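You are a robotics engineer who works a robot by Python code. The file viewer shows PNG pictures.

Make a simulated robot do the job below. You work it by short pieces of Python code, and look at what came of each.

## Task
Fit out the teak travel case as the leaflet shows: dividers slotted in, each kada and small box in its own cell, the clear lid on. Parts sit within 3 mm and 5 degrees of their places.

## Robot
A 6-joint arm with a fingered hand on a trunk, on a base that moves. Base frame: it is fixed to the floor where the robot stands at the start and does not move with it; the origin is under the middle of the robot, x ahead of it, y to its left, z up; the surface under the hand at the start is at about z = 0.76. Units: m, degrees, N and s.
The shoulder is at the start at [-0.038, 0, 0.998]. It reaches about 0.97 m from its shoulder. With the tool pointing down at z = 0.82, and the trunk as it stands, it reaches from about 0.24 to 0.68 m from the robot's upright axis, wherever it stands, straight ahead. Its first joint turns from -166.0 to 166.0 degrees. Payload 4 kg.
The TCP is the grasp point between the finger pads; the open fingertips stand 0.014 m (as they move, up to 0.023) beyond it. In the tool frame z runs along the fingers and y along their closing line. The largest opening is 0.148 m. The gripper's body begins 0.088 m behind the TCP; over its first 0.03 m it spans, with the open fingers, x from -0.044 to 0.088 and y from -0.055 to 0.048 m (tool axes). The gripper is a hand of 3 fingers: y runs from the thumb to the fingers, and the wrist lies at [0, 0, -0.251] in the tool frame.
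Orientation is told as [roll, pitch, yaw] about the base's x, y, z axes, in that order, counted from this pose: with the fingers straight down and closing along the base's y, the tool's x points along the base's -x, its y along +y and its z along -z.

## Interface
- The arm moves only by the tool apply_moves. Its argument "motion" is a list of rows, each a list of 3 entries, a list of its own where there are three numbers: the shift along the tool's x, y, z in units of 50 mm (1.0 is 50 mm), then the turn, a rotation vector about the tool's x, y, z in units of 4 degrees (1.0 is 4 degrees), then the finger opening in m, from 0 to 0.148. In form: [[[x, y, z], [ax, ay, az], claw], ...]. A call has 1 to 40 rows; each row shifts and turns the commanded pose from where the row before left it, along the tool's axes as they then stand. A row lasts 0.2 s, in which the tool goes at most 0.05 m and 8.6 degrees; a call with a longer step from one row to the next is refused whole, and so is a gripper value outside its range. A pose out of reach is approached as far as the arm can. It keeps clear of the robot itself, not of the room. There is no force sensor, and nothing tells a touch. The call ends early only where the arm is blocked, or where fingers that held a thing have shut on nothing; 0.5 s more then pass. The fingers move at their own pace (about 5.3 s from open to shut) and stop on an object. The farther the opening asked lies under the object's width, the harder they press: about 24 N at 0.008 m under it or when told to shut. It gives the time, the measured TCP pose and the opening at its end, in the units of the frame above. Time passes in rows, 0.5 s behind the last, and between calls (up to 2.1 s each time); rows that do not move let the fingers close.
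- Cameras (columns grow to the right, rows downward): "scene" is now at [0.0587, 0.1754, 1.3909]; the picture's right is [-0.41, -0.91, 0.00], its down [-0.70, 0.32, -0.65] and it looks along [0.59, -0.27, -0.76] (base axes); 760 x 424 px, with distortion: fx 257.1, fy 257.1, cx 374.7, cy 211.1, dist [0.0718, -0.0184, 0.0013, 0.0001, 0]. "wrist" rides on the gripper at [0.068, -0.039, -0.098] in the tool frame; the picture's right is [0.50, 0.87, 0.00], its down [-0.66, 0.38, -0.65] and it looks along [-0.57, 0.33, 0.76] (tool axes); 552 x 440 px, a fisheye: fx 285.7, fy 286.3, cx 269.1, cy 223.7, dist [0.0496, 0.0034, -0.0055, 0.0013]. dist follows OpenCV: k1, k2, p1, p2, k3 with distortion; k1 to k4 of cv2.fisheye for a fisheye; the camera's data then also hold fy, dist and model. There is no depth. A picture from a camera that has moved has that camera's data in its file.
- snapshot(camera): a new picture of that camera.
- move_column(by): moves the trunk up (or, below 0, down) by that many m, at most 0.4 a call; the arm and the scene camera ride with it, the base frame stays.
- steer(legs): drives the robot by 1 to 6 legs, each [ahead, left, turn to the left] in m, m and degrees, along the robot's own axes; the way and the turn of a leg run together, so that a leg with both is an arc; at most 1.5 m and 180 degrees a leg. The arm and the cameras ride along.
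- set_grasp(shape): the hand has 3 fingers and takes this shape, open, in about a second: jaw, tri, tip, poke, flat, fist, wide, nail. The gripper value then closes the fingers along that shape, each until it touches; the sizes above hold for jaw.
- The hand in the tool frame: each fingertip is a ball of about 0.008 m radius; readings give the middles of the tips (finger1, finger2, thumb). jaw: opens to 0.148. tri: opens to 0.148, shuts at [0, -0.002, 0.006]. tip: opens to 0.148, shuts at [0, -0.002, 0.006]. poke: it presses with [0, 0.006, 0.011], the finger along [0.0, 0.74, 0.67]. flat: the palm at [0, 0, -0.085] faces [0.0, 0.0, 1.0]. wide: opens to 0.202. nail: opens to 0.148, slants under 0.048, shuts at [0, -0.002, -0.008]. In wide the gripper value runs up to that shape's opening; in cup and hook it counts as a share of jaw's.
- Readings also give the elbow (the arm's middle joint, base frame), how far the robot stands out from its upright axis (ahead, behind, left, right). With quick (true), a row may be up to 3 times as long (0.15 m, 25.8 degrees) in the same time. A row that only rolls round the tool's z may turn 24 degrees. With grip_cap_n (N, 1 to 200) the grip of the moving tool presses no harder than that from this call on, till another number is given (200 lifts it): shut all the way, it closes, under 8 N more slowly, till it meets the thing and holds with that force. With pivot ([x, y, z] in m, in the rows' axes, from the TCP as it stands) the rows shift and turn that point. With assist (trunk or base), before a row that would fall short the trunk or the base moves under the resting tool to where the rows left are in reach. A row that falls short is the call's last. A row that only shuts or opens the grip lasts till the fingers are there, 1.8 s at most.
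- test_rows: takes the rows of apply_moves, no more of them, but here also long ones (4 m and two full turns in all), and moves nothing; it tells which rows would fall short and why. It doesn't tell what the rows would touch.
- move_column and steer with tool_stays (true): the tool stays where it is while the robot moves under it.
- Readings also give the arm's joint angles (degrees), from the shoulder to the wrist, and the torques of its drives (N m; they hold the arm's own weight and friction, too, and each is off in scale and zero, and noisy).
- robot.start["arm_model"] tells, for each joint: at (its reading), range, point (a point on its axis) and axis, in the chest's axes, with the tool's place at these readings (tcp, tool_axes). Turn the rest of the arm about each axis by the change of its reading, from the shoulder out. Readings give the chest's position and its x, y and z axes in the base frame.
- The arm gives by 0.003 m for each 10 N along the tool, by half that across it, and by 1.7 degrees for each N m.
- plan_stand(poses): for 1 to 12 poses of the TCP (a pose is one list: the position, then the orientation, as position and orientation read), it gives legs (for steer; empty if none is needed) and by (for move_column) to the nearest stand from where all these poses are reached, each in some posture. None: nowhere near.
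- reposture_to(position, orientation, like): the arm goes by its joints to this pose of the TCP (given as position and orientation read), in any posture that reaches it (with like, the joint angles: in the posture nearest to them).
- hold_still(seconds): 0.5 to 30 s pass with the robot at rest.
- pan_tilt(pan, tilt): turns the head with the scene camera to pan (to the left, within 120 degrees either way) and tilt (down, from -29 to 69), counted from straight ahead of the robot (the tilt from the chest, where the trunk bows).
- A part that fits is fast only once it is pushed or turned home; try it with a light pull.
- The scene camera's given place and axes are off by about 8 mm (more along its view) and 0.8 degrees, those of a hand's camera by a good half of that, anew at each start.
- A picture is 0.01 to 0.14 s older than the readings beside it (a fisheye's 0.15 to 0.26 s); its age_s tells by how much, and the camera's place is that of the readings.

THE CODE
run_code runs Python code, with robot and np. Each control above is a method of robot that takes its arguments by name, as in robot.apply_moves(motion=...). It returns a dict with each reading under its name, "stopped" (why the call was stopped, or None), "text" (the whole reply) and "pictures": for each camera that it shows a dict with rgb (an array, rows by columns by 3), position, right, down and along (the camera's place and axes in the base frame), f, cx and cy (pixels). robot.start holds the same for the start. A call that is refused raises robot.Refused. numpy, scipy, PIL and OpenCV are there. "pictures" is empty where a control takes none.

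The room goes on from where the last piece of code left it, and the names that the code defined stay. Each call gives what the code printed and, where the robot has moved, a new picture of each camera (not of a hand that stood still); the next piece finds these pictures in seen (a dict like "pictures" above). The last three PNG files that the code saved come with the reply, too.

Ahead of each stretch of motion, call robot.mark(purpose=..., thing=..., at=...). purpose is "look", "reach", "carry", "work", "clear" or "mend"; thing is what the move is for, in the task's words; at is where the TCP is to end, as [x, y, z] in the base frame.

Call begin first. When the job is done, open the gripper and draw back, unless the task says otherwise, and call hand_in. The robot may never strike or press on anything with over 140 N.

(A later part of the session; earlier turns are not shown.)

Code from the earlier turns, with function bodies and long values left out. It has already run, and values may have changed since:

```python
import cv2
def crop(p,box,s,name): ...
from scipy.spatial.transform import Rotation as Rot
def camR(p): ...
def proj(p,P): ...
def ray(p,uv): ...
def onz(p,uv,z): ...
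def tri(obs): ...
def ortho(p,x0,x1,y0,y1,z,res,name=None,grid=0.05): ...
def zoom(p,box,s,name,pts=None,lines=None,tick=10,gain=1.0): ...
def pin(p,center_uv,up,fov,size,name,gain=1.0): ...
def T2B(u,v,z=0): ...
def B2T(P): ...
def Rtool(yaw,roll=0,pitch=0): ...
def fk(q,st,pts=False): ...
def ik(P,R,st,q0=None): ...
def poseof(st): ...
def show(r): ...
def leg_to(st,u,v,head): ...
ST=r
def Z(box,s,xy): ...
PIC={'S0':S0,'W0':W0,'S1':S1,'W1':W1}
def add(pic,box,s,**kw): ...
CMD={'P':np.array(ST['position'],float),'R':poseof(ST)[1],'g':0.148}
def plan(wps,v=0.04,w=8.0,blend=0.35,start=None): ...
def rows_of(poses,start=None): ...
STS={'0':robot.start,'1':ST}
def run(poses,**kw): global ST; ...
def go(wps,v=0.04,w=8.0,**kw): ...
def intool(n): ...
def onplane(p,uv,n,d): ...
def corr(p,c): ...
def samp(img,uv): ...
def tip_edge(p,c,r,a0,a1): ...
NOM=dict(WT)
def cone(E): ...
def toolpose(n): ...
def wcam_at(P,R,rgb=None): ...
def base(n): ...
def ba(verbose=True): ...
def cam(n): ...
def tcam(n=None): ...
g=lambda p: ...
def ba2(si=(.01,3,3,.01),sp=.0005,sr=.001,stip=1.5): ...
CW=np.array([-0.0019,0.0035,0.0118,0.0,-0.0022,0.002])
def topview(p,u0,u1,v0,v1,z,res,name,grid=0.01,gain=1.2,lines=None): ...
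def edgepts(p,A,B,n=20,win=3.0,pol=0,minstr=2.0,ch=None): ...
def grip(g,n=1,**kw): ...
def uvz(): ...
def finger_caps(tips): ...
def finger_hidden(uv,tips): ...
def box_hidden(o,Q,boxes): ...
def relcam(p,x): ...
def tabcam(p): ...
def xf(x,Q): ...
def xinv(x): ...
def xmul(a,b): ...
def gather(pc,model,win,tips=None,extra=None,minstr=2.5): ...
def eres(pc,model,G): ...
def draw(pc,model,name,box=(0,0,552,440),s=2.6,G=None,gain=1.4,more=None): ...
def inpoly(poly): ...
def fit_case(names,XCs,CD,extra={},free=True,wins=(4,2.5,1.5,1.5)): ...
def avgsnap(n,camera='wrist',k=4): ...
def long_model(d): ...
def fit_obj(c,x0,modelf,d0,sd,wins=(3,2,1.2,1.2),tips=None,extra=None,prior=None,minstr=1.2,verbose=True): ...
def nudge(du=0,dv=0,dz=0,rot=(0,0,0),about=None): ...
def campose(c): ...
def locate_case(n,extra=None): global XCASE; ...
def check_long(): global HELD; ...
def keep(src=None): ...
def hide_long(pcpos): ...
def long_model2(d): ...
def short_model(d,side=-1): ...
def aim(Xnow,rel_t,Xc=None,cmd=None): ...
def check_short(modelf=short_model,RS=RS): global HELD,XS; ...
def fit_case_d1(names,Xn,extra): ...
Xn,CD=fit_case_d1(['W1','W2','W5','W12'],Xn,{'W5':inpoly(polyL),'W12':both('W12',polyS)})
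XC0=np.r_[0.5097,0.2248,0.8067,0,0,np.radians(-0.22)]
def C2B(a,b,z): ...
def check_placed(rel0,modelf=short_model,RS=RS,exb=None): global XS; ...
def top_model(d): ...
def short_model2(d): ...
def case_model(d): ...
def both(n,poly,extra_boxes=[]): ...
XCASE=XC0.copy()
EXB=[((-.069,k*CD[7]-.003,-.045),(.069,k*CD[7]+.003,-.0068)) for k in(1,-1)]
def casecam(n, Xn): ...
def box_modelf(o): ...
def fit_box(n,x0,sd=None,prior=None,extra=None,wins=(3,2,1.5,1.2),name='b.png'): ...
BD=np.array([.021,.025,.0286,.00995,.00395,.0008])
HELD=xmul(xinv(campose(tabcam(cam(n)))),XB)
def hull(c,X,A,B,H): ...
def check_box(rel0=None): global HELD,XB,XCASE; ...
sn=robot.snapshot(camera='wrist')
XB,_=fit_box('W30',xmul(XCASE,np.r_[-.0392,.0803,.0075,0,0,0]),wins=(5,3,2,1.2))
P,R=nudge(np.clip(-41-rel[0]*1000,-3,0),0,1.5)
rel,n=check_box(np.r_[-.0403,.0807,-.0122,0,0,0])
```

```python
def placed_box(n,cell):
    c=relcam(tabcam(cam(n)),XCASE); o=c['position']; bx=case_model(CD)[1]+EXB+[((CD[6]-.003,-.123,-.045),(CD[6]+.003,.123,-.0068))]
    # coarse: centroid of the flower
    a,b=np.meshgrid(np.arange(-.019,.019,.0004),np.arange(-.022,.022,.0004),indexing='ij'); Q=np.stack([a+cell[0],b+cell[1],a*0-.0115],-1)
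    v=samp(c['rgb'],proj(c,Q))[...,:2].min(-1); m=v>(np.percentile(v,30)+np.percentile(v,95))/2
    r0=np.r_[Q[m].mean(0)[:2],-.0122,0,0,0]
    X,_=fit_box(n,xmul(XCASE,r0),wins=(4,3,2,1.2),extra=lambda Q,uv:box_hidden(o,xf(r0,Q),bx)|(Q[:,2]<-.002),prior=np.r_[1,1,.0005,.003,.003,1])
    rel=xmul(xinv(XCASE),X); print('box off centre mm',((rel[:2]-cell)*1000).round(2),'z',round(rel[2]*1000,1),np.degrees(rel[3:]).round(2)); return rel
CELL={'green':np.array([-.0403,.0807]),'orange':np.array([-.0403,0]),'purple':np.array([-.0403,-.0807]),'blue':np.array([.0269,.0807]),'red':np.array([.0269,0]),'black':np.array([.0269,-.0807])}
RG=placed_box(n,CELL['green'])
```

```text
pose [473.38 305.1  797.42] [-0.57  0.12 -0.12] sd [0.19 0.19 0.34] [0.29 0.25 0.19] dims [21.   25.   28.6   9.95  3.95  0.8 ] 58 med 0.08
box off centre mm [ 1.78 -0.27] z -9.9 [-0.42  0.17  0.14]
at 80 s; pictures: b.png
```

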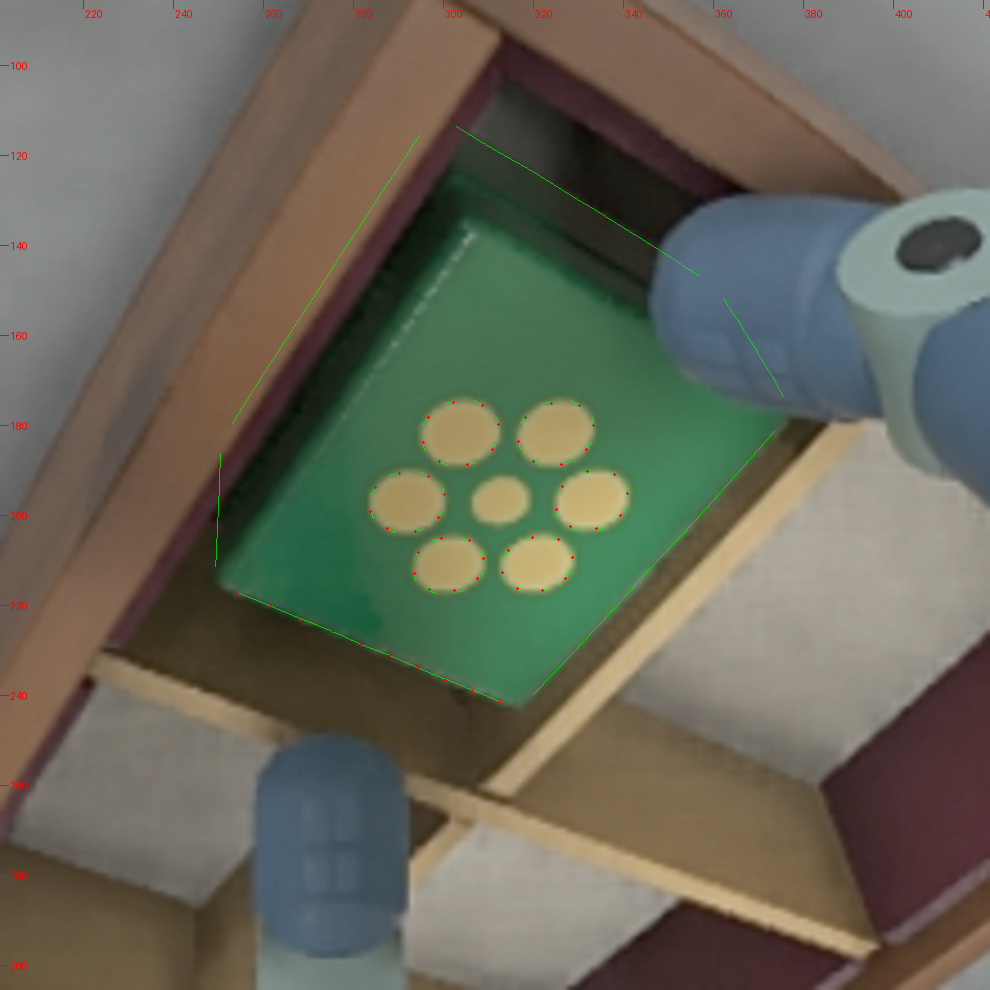

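```python
XCG=XCASE.copy(); PLACED=[(RG[:3]-[.023,.027,.03],RG[:3]+[.023,.027,0])]
robot.mark(purpose='reach',thing='blue kada',at=T2B(0.496,0.667,0.777).tolist())
P=CMD['P']
wp=[(P+[0,0,0.025],None,0.072,0.02),(T2B(0.435,0.35,0.865),None,0.012,0.03),(T2B(0.41,0.45,0.87),Rtool(-110),None,0.04),(T2B(0.415,0.54,0.865),Rtool(-114),None,0.04),(T2B(0.49,0.66,0.835),Rtool(-122),None,0.036),(T2B(0.496,0.667,0.805),None,None,0.018)]
print(robot.test_rows(motion=rows_of(plan(wp)))['text'])
r=go(wp)
n='W'+keep(); avgsnap(n); print(B2T(toolpose(n[1:])[0]))
topview(cam(n),0.44,0.55,0.61,0.73,0.771,0.00011,'a.png')
```

```text
every row is in reach
fingertips at the last pose, as now bent (base frame): [[0.706, 0.512, 0.798], [0.668, 0.448, 0.798], [0.632, 0.516, 0.798]]
t 83.6 stop None uvz [0.4964 0.6652 0.8043] ori [-0.1, 0.0, -122.0] gap 0.0119 err mm [ 0.4 -1.8 -0.7] deg [0.05 0.08 0.  ]
  q [-47.0, 29.8, 0.0, 97.3, -11.5, 45.8, 68.9] tq [-2.39, -20.16, 0.59, -6.23, 0.08, -0.23, 0.02] tips [[0.0124, 0.0067, 0.0062], [-0.0117, 0.0063, 0.0059], [0.0006, -0.0136, 0.0061]]
kept 32
[0.496  0.6651 0.8048]
at 84 s; pictures: scene, wrist, a.png
```

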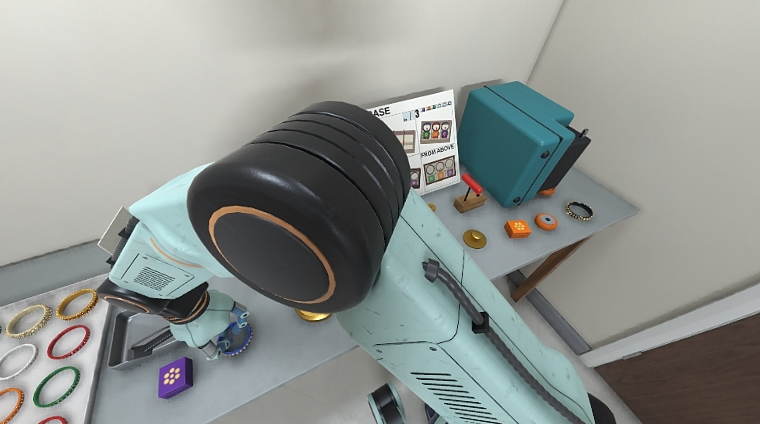

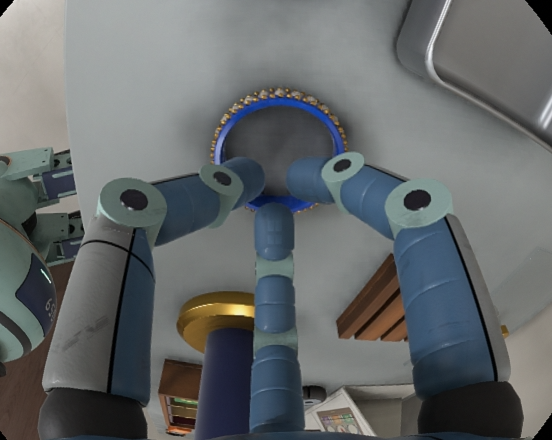

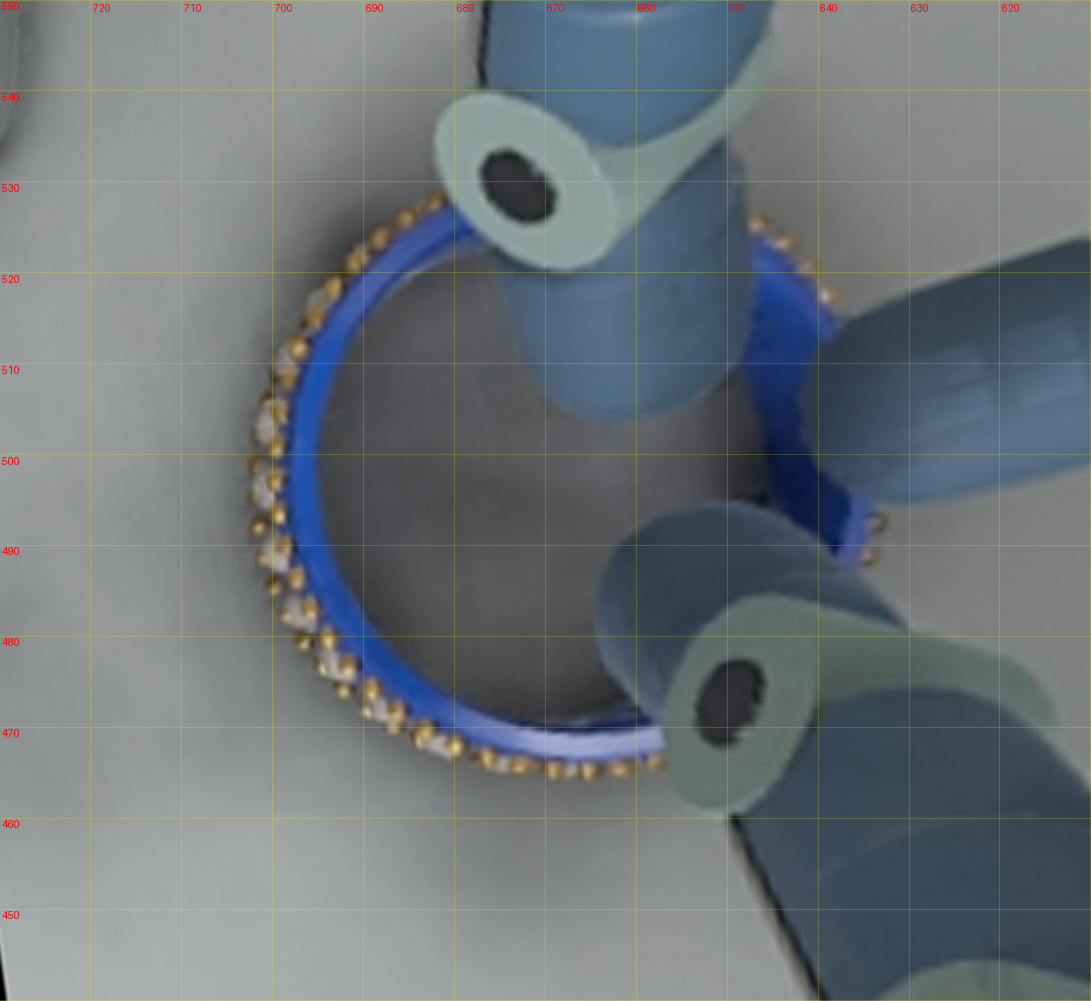

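```python
print(onplane(tcam(n),[(221.5,178.5),(130,197)],[1,0,0],0.010))
RD=np.array([.0288,.032,.013])
def ring_modelf(o):
    a0=np.arctan2(o[1],o[0])
    def m(d):
        S=[]
        for a in a0+np.arange(72)*np.pi/36:
            e=np.array([np.cos(a),np.sin(a),0]); t=np.array([-e[1],e[0],0])*.001; S.append((d[0]*e,d[0]*e+t,1))
            if e[:2]@o[:2]<0.012: p=d[0]*e-[0,0,d[2]]; S.append((p,p+t,1))
        return S,[]
    return m
def tight_hidden(uv,tips):
    tc=corr(NOM,CW); rs=ray(tc,uv); h=np.zeros(len(rs),bool)
    for a,b,rad in finger_caps(tips):
        for t in np.linspace(0,1,10):
            q=a+(b-a)*t-tc['position']; h|=np.linalg.norm(np.cross(rs,q),axis=1)<rad-.0015
    return h
def fit_ring(n,x0,sd=None,prior=None,extra=None,wins=(3,2,1.5),name='b.png'):
    c=tabcam(cam(n)); mf=ring_modelf(relcam(c,x0)['position']); tips=STS[n[1:]]['fingertips']
    ex=lambda Q,uv:tight_hidden(uv,tips)|(extra(Q,uv) if extra else False)
    X,d,G=fit_obj(c,x0,mf,RD,np.full(3,1e-6) if sd is None else sd,wins=wins,prior=prior,extra=ex,minstr=3)
    u,v=proj(c,X[:3]); draw(relcam(c,X),mf(d),name,box=(max(0,int(u)-110),max(0,int(v)-110),min(552,int(u)+110),min(440,int(v)+110)),s=4.5,G=G); return X,d
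XR,d=fit_ring(n,np.r_[0.4985,0.6665,0.771,0,0,0],sd=np.array([.003,1e-6,.003]),prior=np.r_[1,1,1e-5,1e-4,1e-4,1e-4])
```

```text
[[ 0.01   -0.0253 -0.0152]
 [ 0.01   -0.0462 -0.0391]]
pose [498.77 665.68 771.  ] [-0.  0. -0.] sd [0.05 0.08 0.01] [0.01 0.01 0.01] dims [29.56 32.   14.06] 47 med 0.19
at 84 s; pictures: b.png
```

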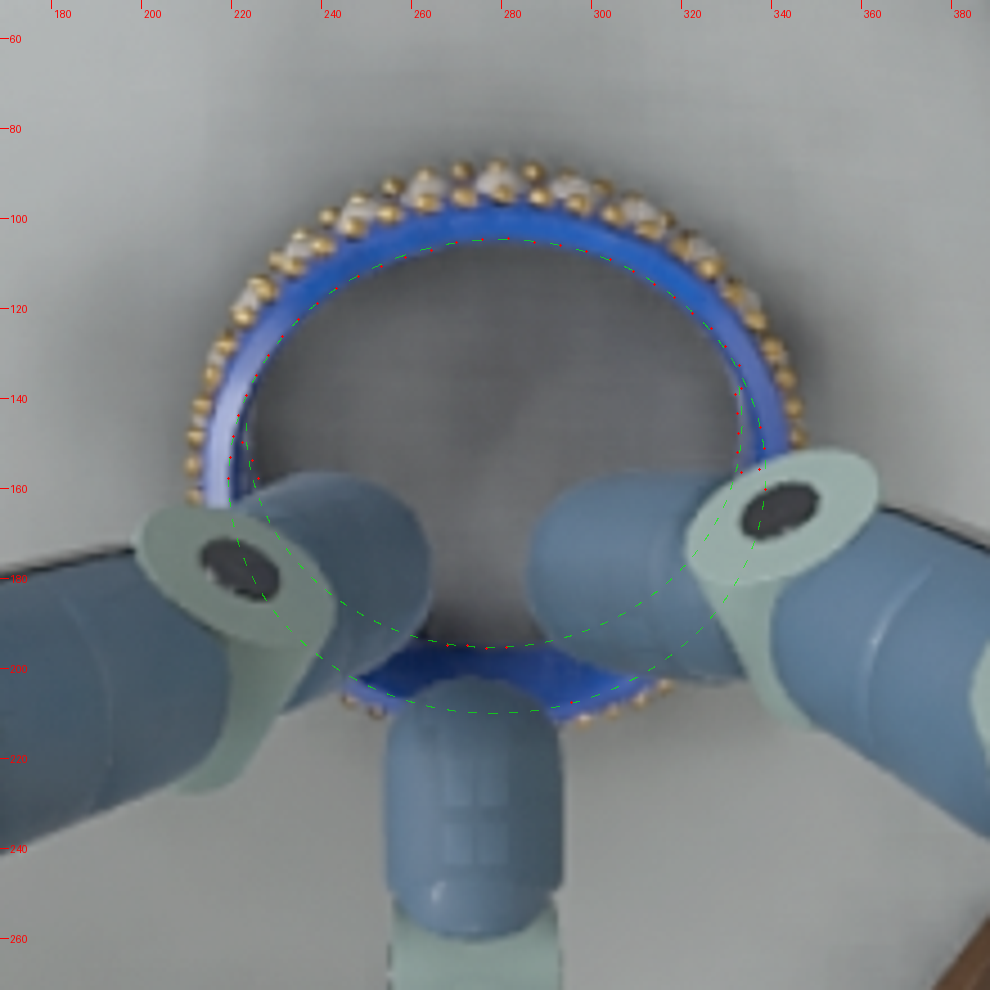

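```python
RD=np.array([.0294,.032,.014])
P,R=nudge(2.6,1.0,-29)
ps=plan([(*nudge(2.6,1.0,-12),0.012,0.012),(P,R,0.012,0.008)])
r=run(ps+[(P,R,0.012),(P,R,0.030),(P,R,0.030)])
robot.mark(purpose='carry',thing='blue kada',at=C2B(26.9,80.7,-20).tolist())
r=go([(P+[0,0,0.012],None,None,0.006)])
n='W'+keep(); avgsnap(n); tp=B2T(toolpose(n[1:])[0]); print(tp)
XR,d=fit_ring(n,np.r_[tp+[0,0,-0.004],0,0,0],wins=(6,4,2,1.5),prior=np.r_[1,1,1,.03,.03,1e-4]); print((XR[:3]-tp)*1000)
```

```text
t 86.3 stop None uvz [0.4986 0.6666 0.7749] ori [-0.1, 0.0, -122.0] gap 0.027 err mm [-0.  -1.4 -1.1] deg [0.05 0.08 0.  ]
  q [-46.7, 32.8, 0.0, 97.5, -12.2, 42.5, 69.4] tq [-1.57, -19.98, 0.79, -6.19, 0.24, -0.25, -0.02] tips [[0.0097, 0.0057, 0.0011], [-0.0114, 0.0061, 0.0003], [-0.0002, -0.0138, 0.0016]]
t 87.6 stop None uvz [0.499  0.6666 0.788 ] ori [0.0, 0.1, -122.0] gap 0.032 err mm [ 0.4 -1.4  0. ] deg [ 0.08 -0.05  0.  ]
  q [-46.8, 31.5, 0.0, 97.3, -11.8, 43.9, 69.2] tq [-1.62, -18.3, 0.54, -5.63, 0.33, 0.05, -0.04] tips [[0.0234, 0.0141, 0.0062], [-0.0232, 0.0126, 0.0067], [-0.0002, -0.0252, 0.0064]]
kept 33
[0.4979 0.6662 0.7881]
pose [500.41 662.32 768.72] [-28.09  -6.17   0.  ] sd [0.16 0.15 0.28] [0.63 0.59 0.01] dims [29.4 32.  14. ] 48 med 0.67
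[  2.5577  -3.9171 -19.3537]
at 88 s; pictures: scene, wrist, b.png
```

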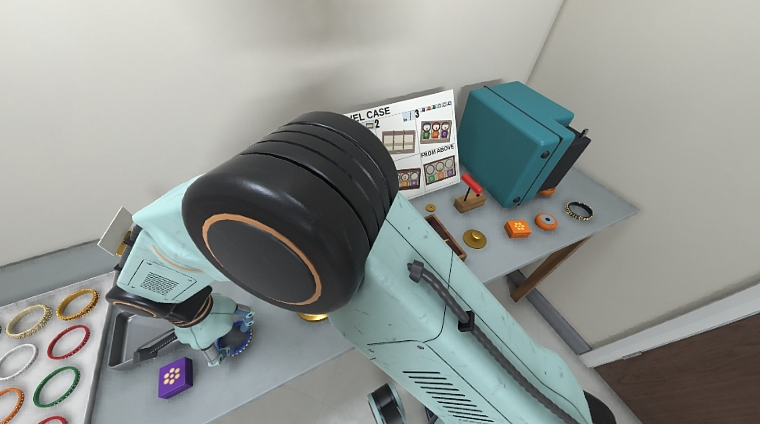

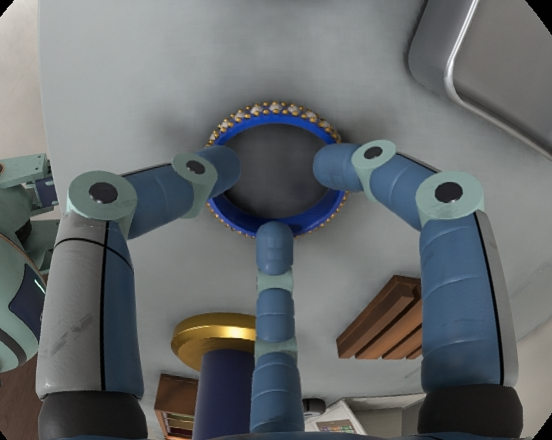

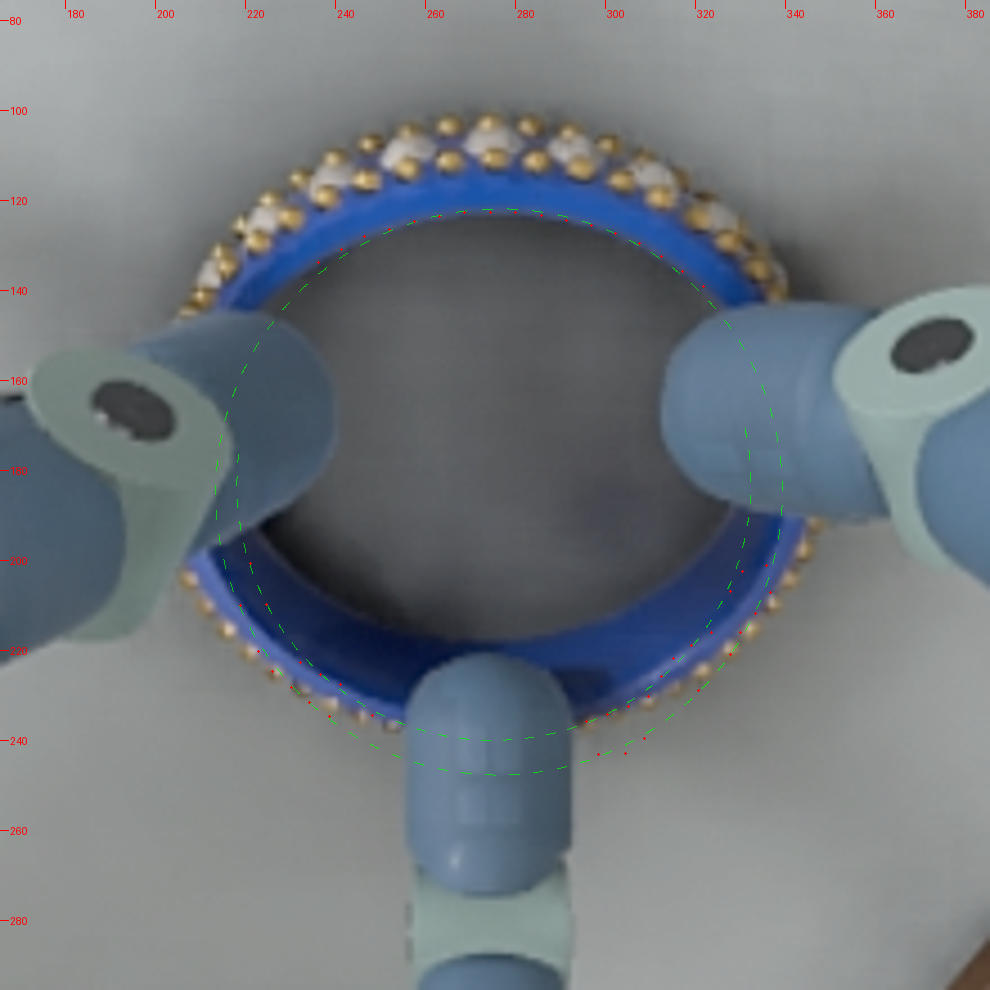

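```python
XR,d=fit_ring(n,np.r_[0.4986,0.666,0.772,0,0,0],wins=(5,3,2,1.5),prior=np.r_[1,1,.002,.002,.002,1e-4]); dlt=(XR[:3]-tp)*1000; print(dlt)
assert np.abs(dlt[:2]).max()<4
P,R=nudge(dlt[0],dlt[1],-12.3)
robot.mark(purpose='mend',thing='blue kada',at=P.tolist())
U=P+[0,0,0.018]
r=run([(U,R,0.030),(U,R,0.084),(U,R,0.084)]+plan([(P,R,0.084,0.008)],start={'P':U,'R':R,'g':0.084})+[(P,R,0.084),(P,R,0.058),(P,R,0.058)])
robot.mark(purpose='carry',thing='blue kada',at=C2B(26.9,80.7,11).tolist())
r=go([(P+[0,0,0.014],None,None,0.007)])
n='W'+keep(); avgsnap(n); tp=B2T(toolpose(n[1:])[0]); print(tp)
XR,d=fit_ring(n,np.r_[tp+[0,0,-0.004],0,0,0],wins=(5,3,2,1.5),prior=np.r_[1,1,1,.01,.01,1e-4]); print((XR[:3]-tp)*1000)
```

```text
pose [498.51 665.06 773.5 ] [-0.19 -0.03 -0.  ] sd [0.06 0.1  0.2 ] [0.19 0.1  0.01] dims [29.4 32.  14. ] 63 med 0.19
[  0.6569  -1.1731 -14.5721]
t 90.8 stop None uvz [0.4985 0.6665 0.7752] ori [-0.1, 0.0, -122.0] gap 0.0644 err mm [-0.7 -0.4 -0.5] deg [0.05 0.08 0.  ]
  q [-46.5, 32.7, 0.0, 97.4, -12.0, 42.7, 69.1] tq [-2.02, -20.68, 0.49, -6.52, 0.15, -0.17, 0.02] tips [[0.0349, 0.0203, 0.0068], [-0.0348, 0.0199, 0.0063], [0.0002, -0.0398, 0.0057]]
t 92.1 stop None uvz [0.5    0.6661 0.7894] ori [-0.1, 0.1, -122.0] gap 0.0644 err mm [ 0.7 -0.7 -0.3] deg [0.14 0.03 0.  ]
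  q [-46.6, 31.4, 0.0, 97.1, -11.7, 44.2, 68.8] tq [-2.25, -19.26, 0.37, -7.24, 0.2, -0.13, 0.06] tips [[0.0349, 0.0203, 0.0068], [-0.0343, 0.0198, 0.0061], [0.0002, -0.0398, 0.0057]]
kept 34
[0.5    0.6658 0.7894]
pose [500.19 665.58 787.64] [-0.25 -0.33  0.  ] sd [0.03 0.07 0.1 ] [0.1  0.11 0.01] dims [29.4 32.  14. ] 100 med 0.2
[ 0.2316 -0.2368 -1.7557]
at 92 s; pictures: scene, wrist, b.png
```

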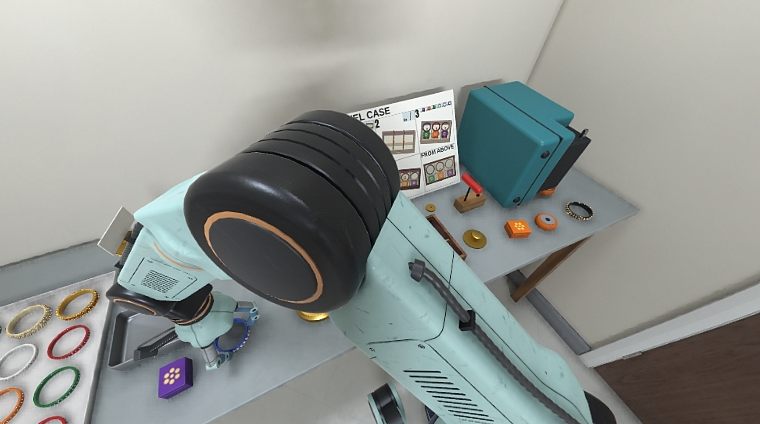

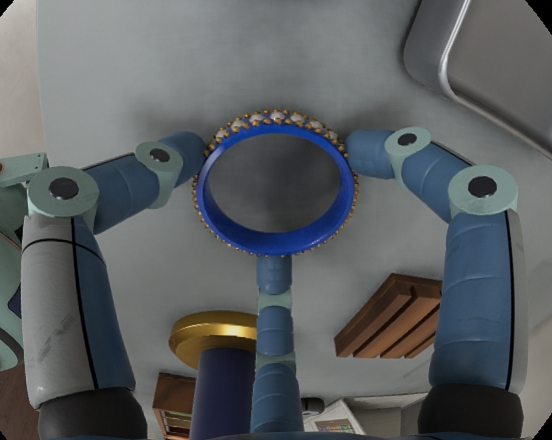

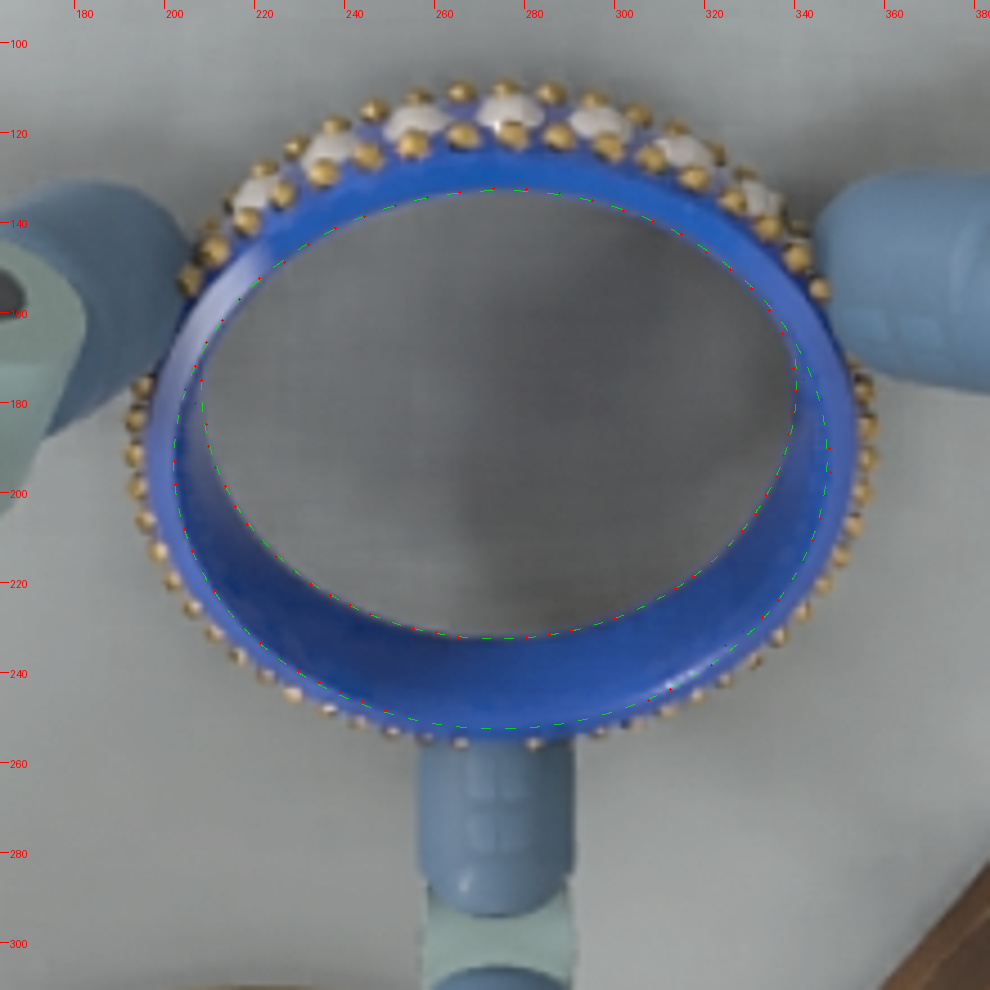

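```python
HELD=xmul(xinv(campose(tabcam(cam(n)))),XR)
def check_ring():
    global HELD,XR,XCASE
    n='W'+keep(); avgsnap(n); c=tabcam(cam(n))
    x0=xmul(campose(c),HELD); up=Rot.from_rotvec(x0[3:]).apply([0,0,1]); x0=np.r_[x0[:3],np.cross([0,0,1],up)]
    XR,_=fit_ring(n,x0,wins=(3,2,1.2),prior=np.r_[.001,.001,.001,.01,.01,1e-4]); HELD=xmul(xinv(campose(c)),XR); XCASE=XC0.copy()
    Q=xf(XR,np.array([(.035*np.cos(a),.035*np.sin(a),z) for a in np.arange(24)*np.pi/12 for z in(0,-.014)])); poly=cv2.convexHull(proj(c,Q).astype(np.float32)).reshape(-1,2)
    G=locate_case(n,both(n,poly,EXB+PLACED)); rel=xmul(xinv(XCASE),XR)
    P,R=toolpose(n[1:]); print(' in case',rel[:3]*1000,np.degrees(rel[3:]),'tips',(xf(xinv(XCASE),B2T(P+np.array(ST['fingertips'])@R.T))*1000).round(1).tolist())
    draw(relcam(c,XCASE),case_model(CD),'a.png',G=G); return rel,n
tgt=C2B(26.9,80.7,26)
r=go([(T2B(0.50,0.655,0.87),None,None,0.03),(T2B(0.51,0.59,0.938),None,None,0.035),(T2B(0.53,0.375,0.938),None,None,0.04),(tgt+T2B(0,0.008,0.04),None,None,0.033),(tgt,None,None,0.016)])
rel,n=check_ring()
```

```text
t 96.4 stop None uvz [0.5368 0.3071 0.8309] ori [-0.1, 0.0, -122.0] gap 0.0646 err mm [-0.1  1.7 -1.8] deg [0.05 0.08 0.  ]
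  q [-2.9, 10.4, 0.0, 120.6, -0.8, 37.7, 17.8] tq [0.49, -14.32, 0.65, -6.03, 0.14, -0.27, 0.07] tips [[0.0343, 0.02, 0.0058], [-0.0346, 0.0184, 0.0051], [0.0002, -0.0398, 0.0057]]
kept 35
pose [536.67 305.83 828.98] [-0.28  0.01  0.  ] sd [0.04 0.06 0.1 ] [0.1  0.12 0.01] dims [29.4 32.  14. ] 101 med 0.21
W35 [510.8 224.3 807.2] [-0.15  0.51 -0.26] 156 med 0.21
 in case [25.2683 81.5757 22.2667] [-0.1298 -0.4967  0.2614] tips [[53.1, 110.0, 18.6], [34.1, 43.8, 18.9], [-13.4, 92.2, 18.1]]
at 96 s; pictures: scene, wrist, b.png, a.png
```

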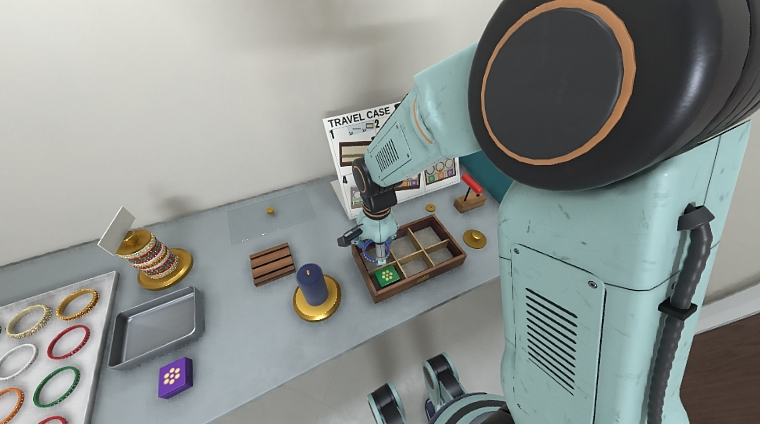

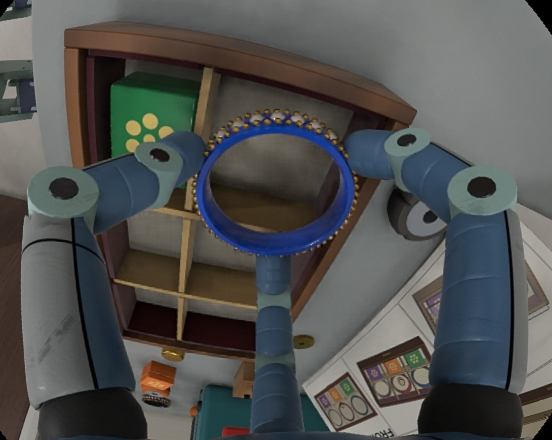

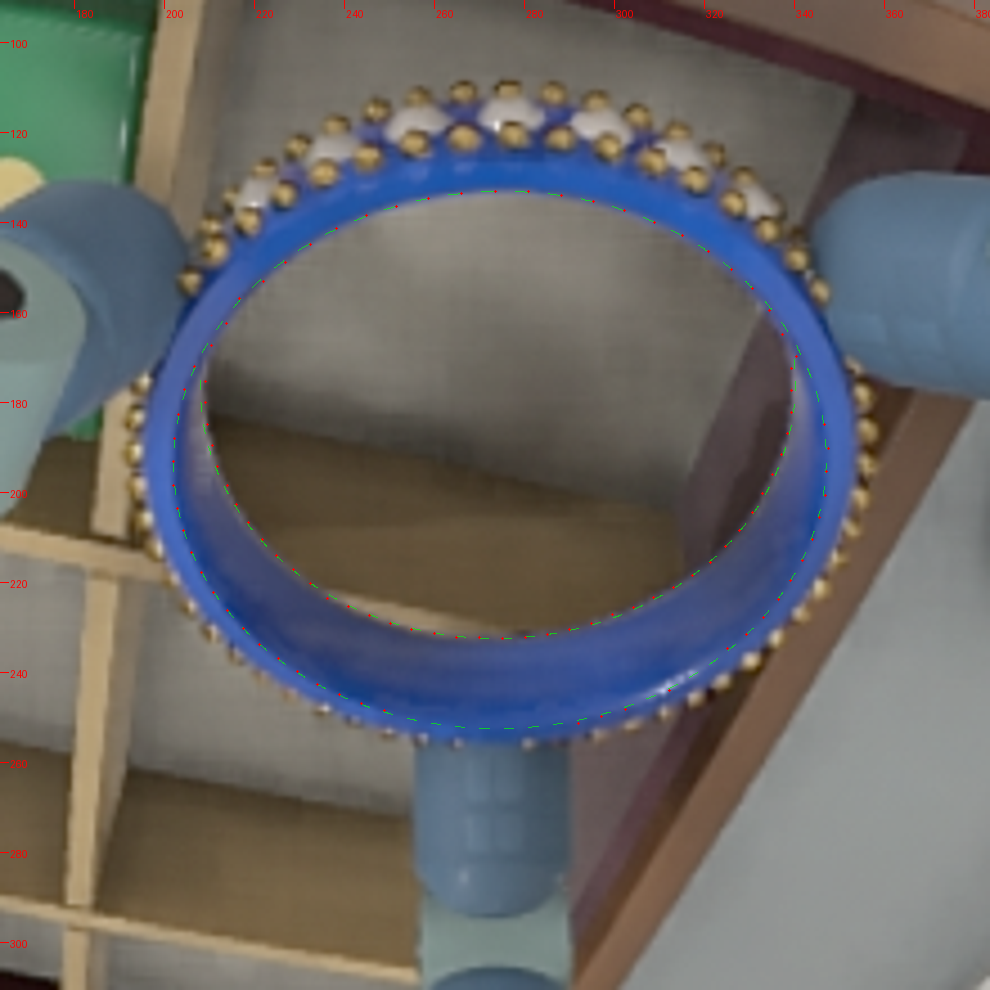

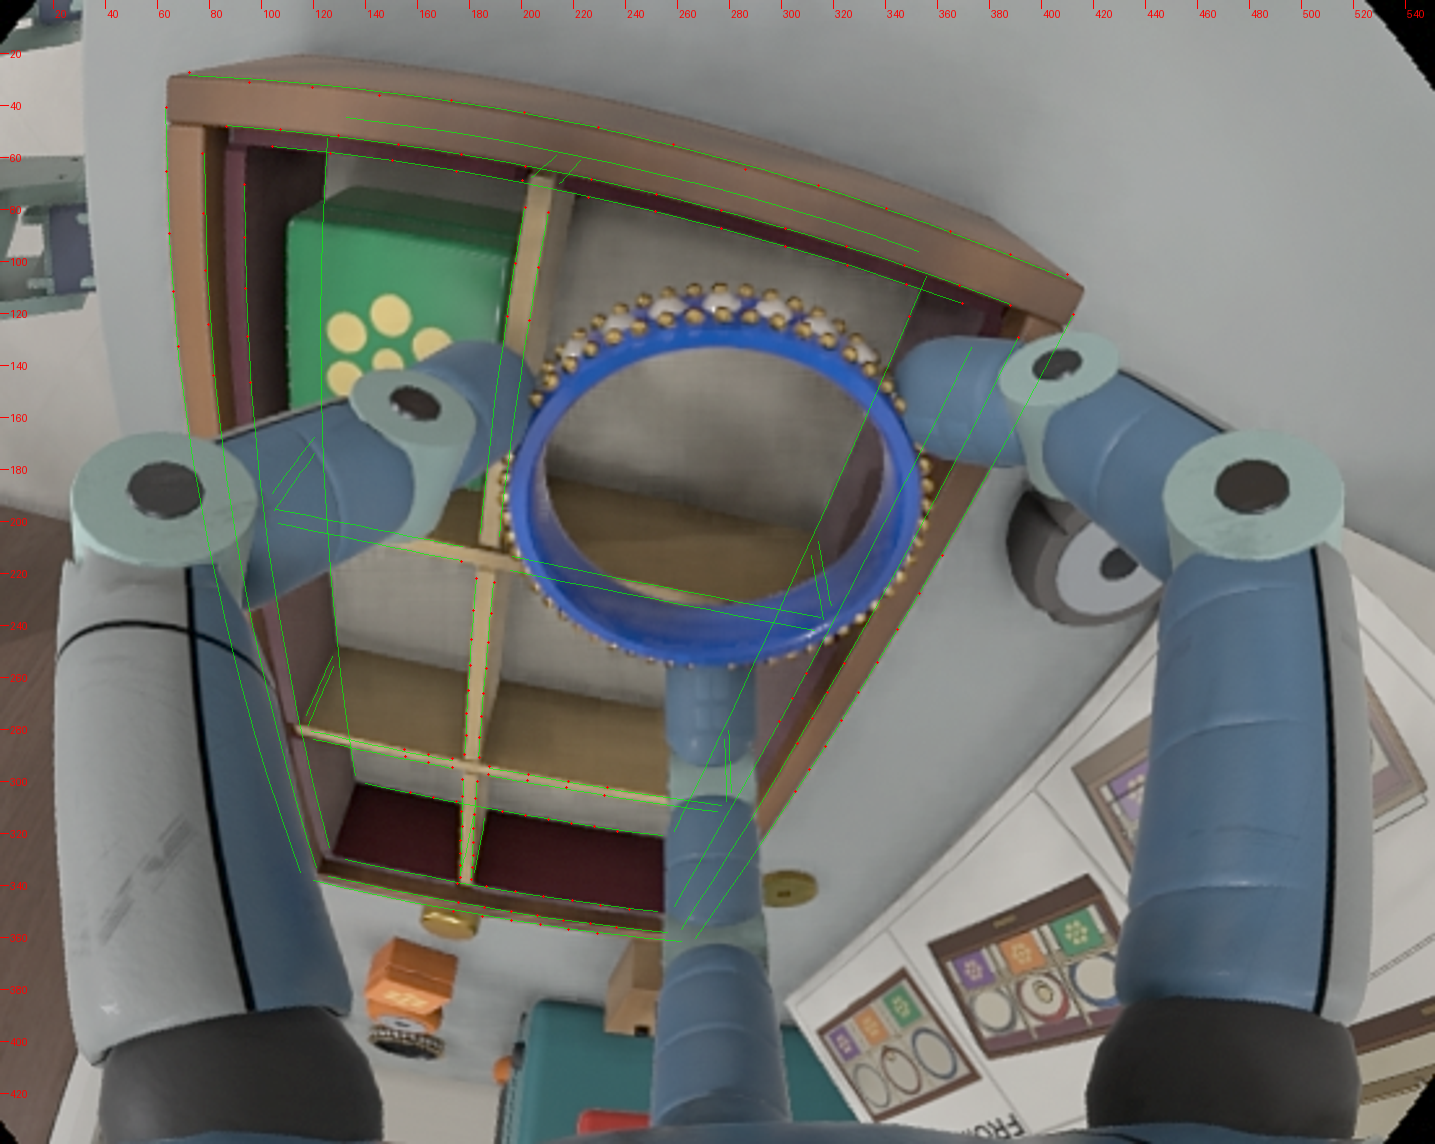

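```python
XCN={'W31':XCG,'W35':XCASE.copy()}
def blob(p,uv,rad):
    u0,v0=uv
    for it in range(4):
        U,V=np.meshgrid(np.arange(-rad,rad+.01,.25),np.arange(-rad,rad+.01,.25)); m=np.hypot(U,V)<rad
        v=samp(p['rgb'],np.stack([U+u0,V+v0],-1))[...,:2].min(-1); th=(v[m].min()+v[m].max())/2
        from scipy.ndimage import label
        L,_=label((v>th)&m); w=L==L[L.shape[0]//2,L.shape[1]//2]; u0+=U[w].mean(); v0+=V[w].mean()
    return np.array([u0,v0])
def cc(n): return relcam(tabcam(cam(n)),XCN[n])
for k in(0,5):
    off=np.array([.00995*np.sin(k*np.pi/3),.00995*np.cos(k*np.pi/3),.0008]); Q=xf(RG,off)
    X,e=tri([(cc(m),blob(PIC[m],proj(cc(m),Q),12)) for m in XCN]); print(k,(X-off-np.r_[CELL['green'],0])*1000,e)
avgsnap('S35','scene'); Xs,_,G=fit_case(['S35'],{'S35':XC0},CD,{'S35':lambda Q,uv:(uv[:,0]<395)&(uv[:,1]<266)},free=False,wins=(1.5,1,1)); XCN['S35']=Xs['S35']
s=cc('S35'); a,b=np.meshgrid(np.arange(-.0185,.0185,.0003),np.arange(-.021,.021,.0003),indexing='ij'); Q=np.stack([a+RG[0],b+RG[1],a*0-.0105],-1)
v=samp(s['rgb'],proj(s,Q))[...,0]; w=np.clip(v-np.percentile(v,35),0,None); print('scene',((Q*w[...,None]).sum((0,1))/w.sum()-np.r_[CELL['green'],0])*1000)
draw(s,case_model(CD),'a.png',box=(345,205,475,305),s=10,G=G['S35'],gain=1.1)
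```

```text
0 [  2.6228  -0.9427 -11.6331] [array([ 0.1, -0.1]), array([-0. ,  0.1])]
5 [  2.595   -1.0012 -11.7414] [array([ 0.1, -0.1]), array([-0. ,  0.1])]
S35 [510.2 226.9 806.8] [-0.27 -0.05 -0.47] 253 med 0.11
scene [  1.0769  -1.6437 -10.5   ]
at 96 s; pictures: a.png
```

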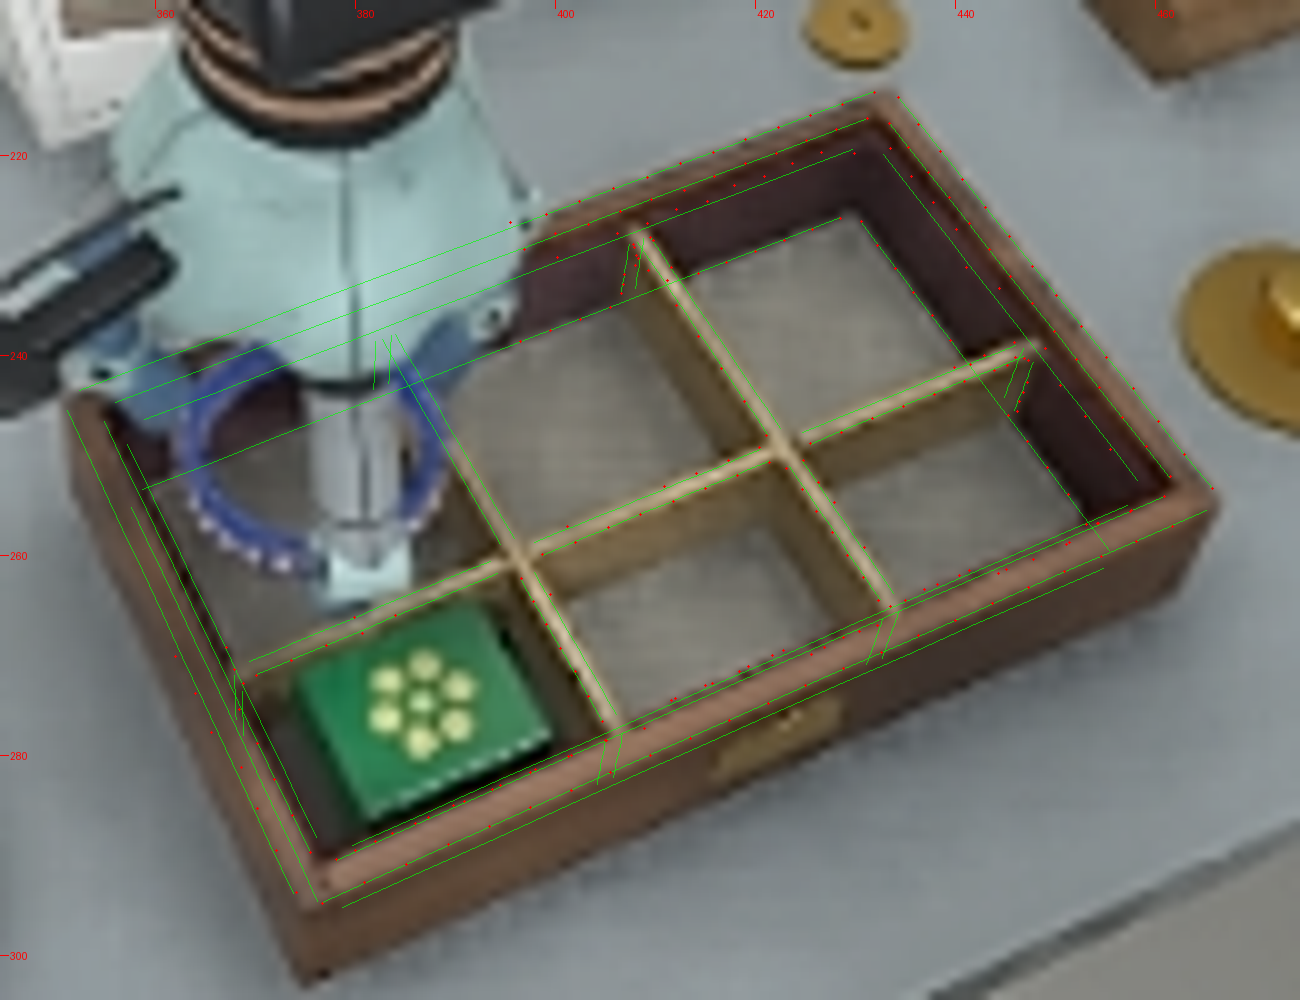

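```python
BD=BD*1.016
def placed_ring(n,cell,r0=None):
    c=relcam(tabcam(cam(n)),XCASE); o=c['position']; bx=case_model(CD)[1]+EXB+[((CD[6]-.003,-.123,-.045),(CD[6]+.003,.123,-.0068))]
    r0=np.r_[cell,-.0268,0,0,0] if r0 is None else r0
    X,_=fit_ring(n,xmul(XCASE,r0),wins=(5,3,2,1.2),extra=lambda Q,uv:box_hidden(o,xf(r0,Q),bx),prior=np.r_[1,1,.0001,.0005,.0005,1e-4])
    rel=xmul(xinv(XCASE),X); print('ring off centre mm',((rel[:2]-cell)*1000).round(2),'z',round(rel[2]*1000,1),np.degrees(rel[3:]).round(2)); return rel
def look_case():
    global XCASE
    n='W'+keep(); avgsnap(n); G=locate_case(n,both(n,None,EXB+PLACED)); XCN[n]=XCASE.copy()
    P,R=toolpose(n[1:]); print(' tcp',(xf(xinv(XCASE),B2T(P))*1000).round(1),'tips',(xf(xinv(XCASE),B2T(P+np.array(ST['fingertips'])@R.T))*1000).round(1).tolist())
    draw(cc(n),case_model(CD),'a.png',G=G); return n
P,R=aim(XR,np.r_[CELL['blue'],.0085,rel[3:]]); print(B2T(P-CMD['P'])*1000)
r=go([(P,R,None,0.006)]); rel,n=check_ring()
if np.linalg.norm(rel[:2]-CELL['blue'])<.0013:
    robot.mark(purpose='clear',thing='blue kada',at=(P+[0,0,0.02]).tolist())
    r=grip(0.080); n=look_case(); RB=placed_ring(n,CELL['blue'])
```

```text
[  1.5052  -0.9198 -13.7782]
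t 97.5 stop None uvz [0.5377 0.304  0.8179] ori [-0.1, 0.0, -122.0] gap 0.0646 err mm [-0.7 -0.5 -1. ] deg [0.05 0.08 0.  ]
  q [-2.7, 12.0, 0.0, 120.9, -0.8, 35.8, 17.6] tq [0.4, -15.15, 0.26, -5.77, 0.14, -0.21, 0.01] tips [[0.0343, 0.02, 0.0058], [-0.0346, 0.0184, 0.0051], [0.0002, -0.0398, 0.0057]]
kept 36
pose [537.31 303.68 816.54] [-0.3   0.05 -0.  ] sd [0.04 0.07 0.11] [0.11 0.12 0.01] dims [29.4 32.  14. ] 103 med 0.23
W36 [510.6 223.6 806.3] [-0.16  0.4  -0.36] 153 med 0.19
 in case [26.1166 80.2306 10.6794] [-0.1355 -0.3532  0.3543] tips [[54.1, 108.7, 7.0], [35.0, 42.5, 7.4], [-12.4, 90.9, 6.7]]
t 98.5 stop None uvz [0.5376 0.304  0.8181] ori [-0.1, 0.0, -122.0] gap 0.08 err mm [-0.8 -0.5 -0.8] deg [0.05 0.08 0.  ]
  q [-2.7, 12.0, 0.0, 120.9, -0.8, 35.8, 17.6] tq [0.53, -14.91, 0.55, -5.98, 0.14, -0.11, 0.03] tips [[0.0423, 0.0245, 0.0057], [-0.0419, 0.0239, 0.0049], [0.0001, -0.0479, 0.0059]]
kept 37
W37 [510.5 223.6 807.5] [-0.17  0.39 -0.37] 190 med 0.18
 tcp [26.  80.5 11.6] tips [[60.4, 115.3, 6.3], [38.5, 34.0, 6.6], [-20.3, 92.8, 5.5]]
pose [537.76 307.3  789.54] [-0.17  0.38 -0.37] sd [0.05 0.09 0.14] [0.03 0.03 0.01] dims [29.4 32.  14. ] 85 med 0.53
ring off centre mm [-0.07  3.18] z -17.5 [ 0.01 -0.01  0.  ]
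at 99 s; pictures: scene, wrist, a.png, b.png
```

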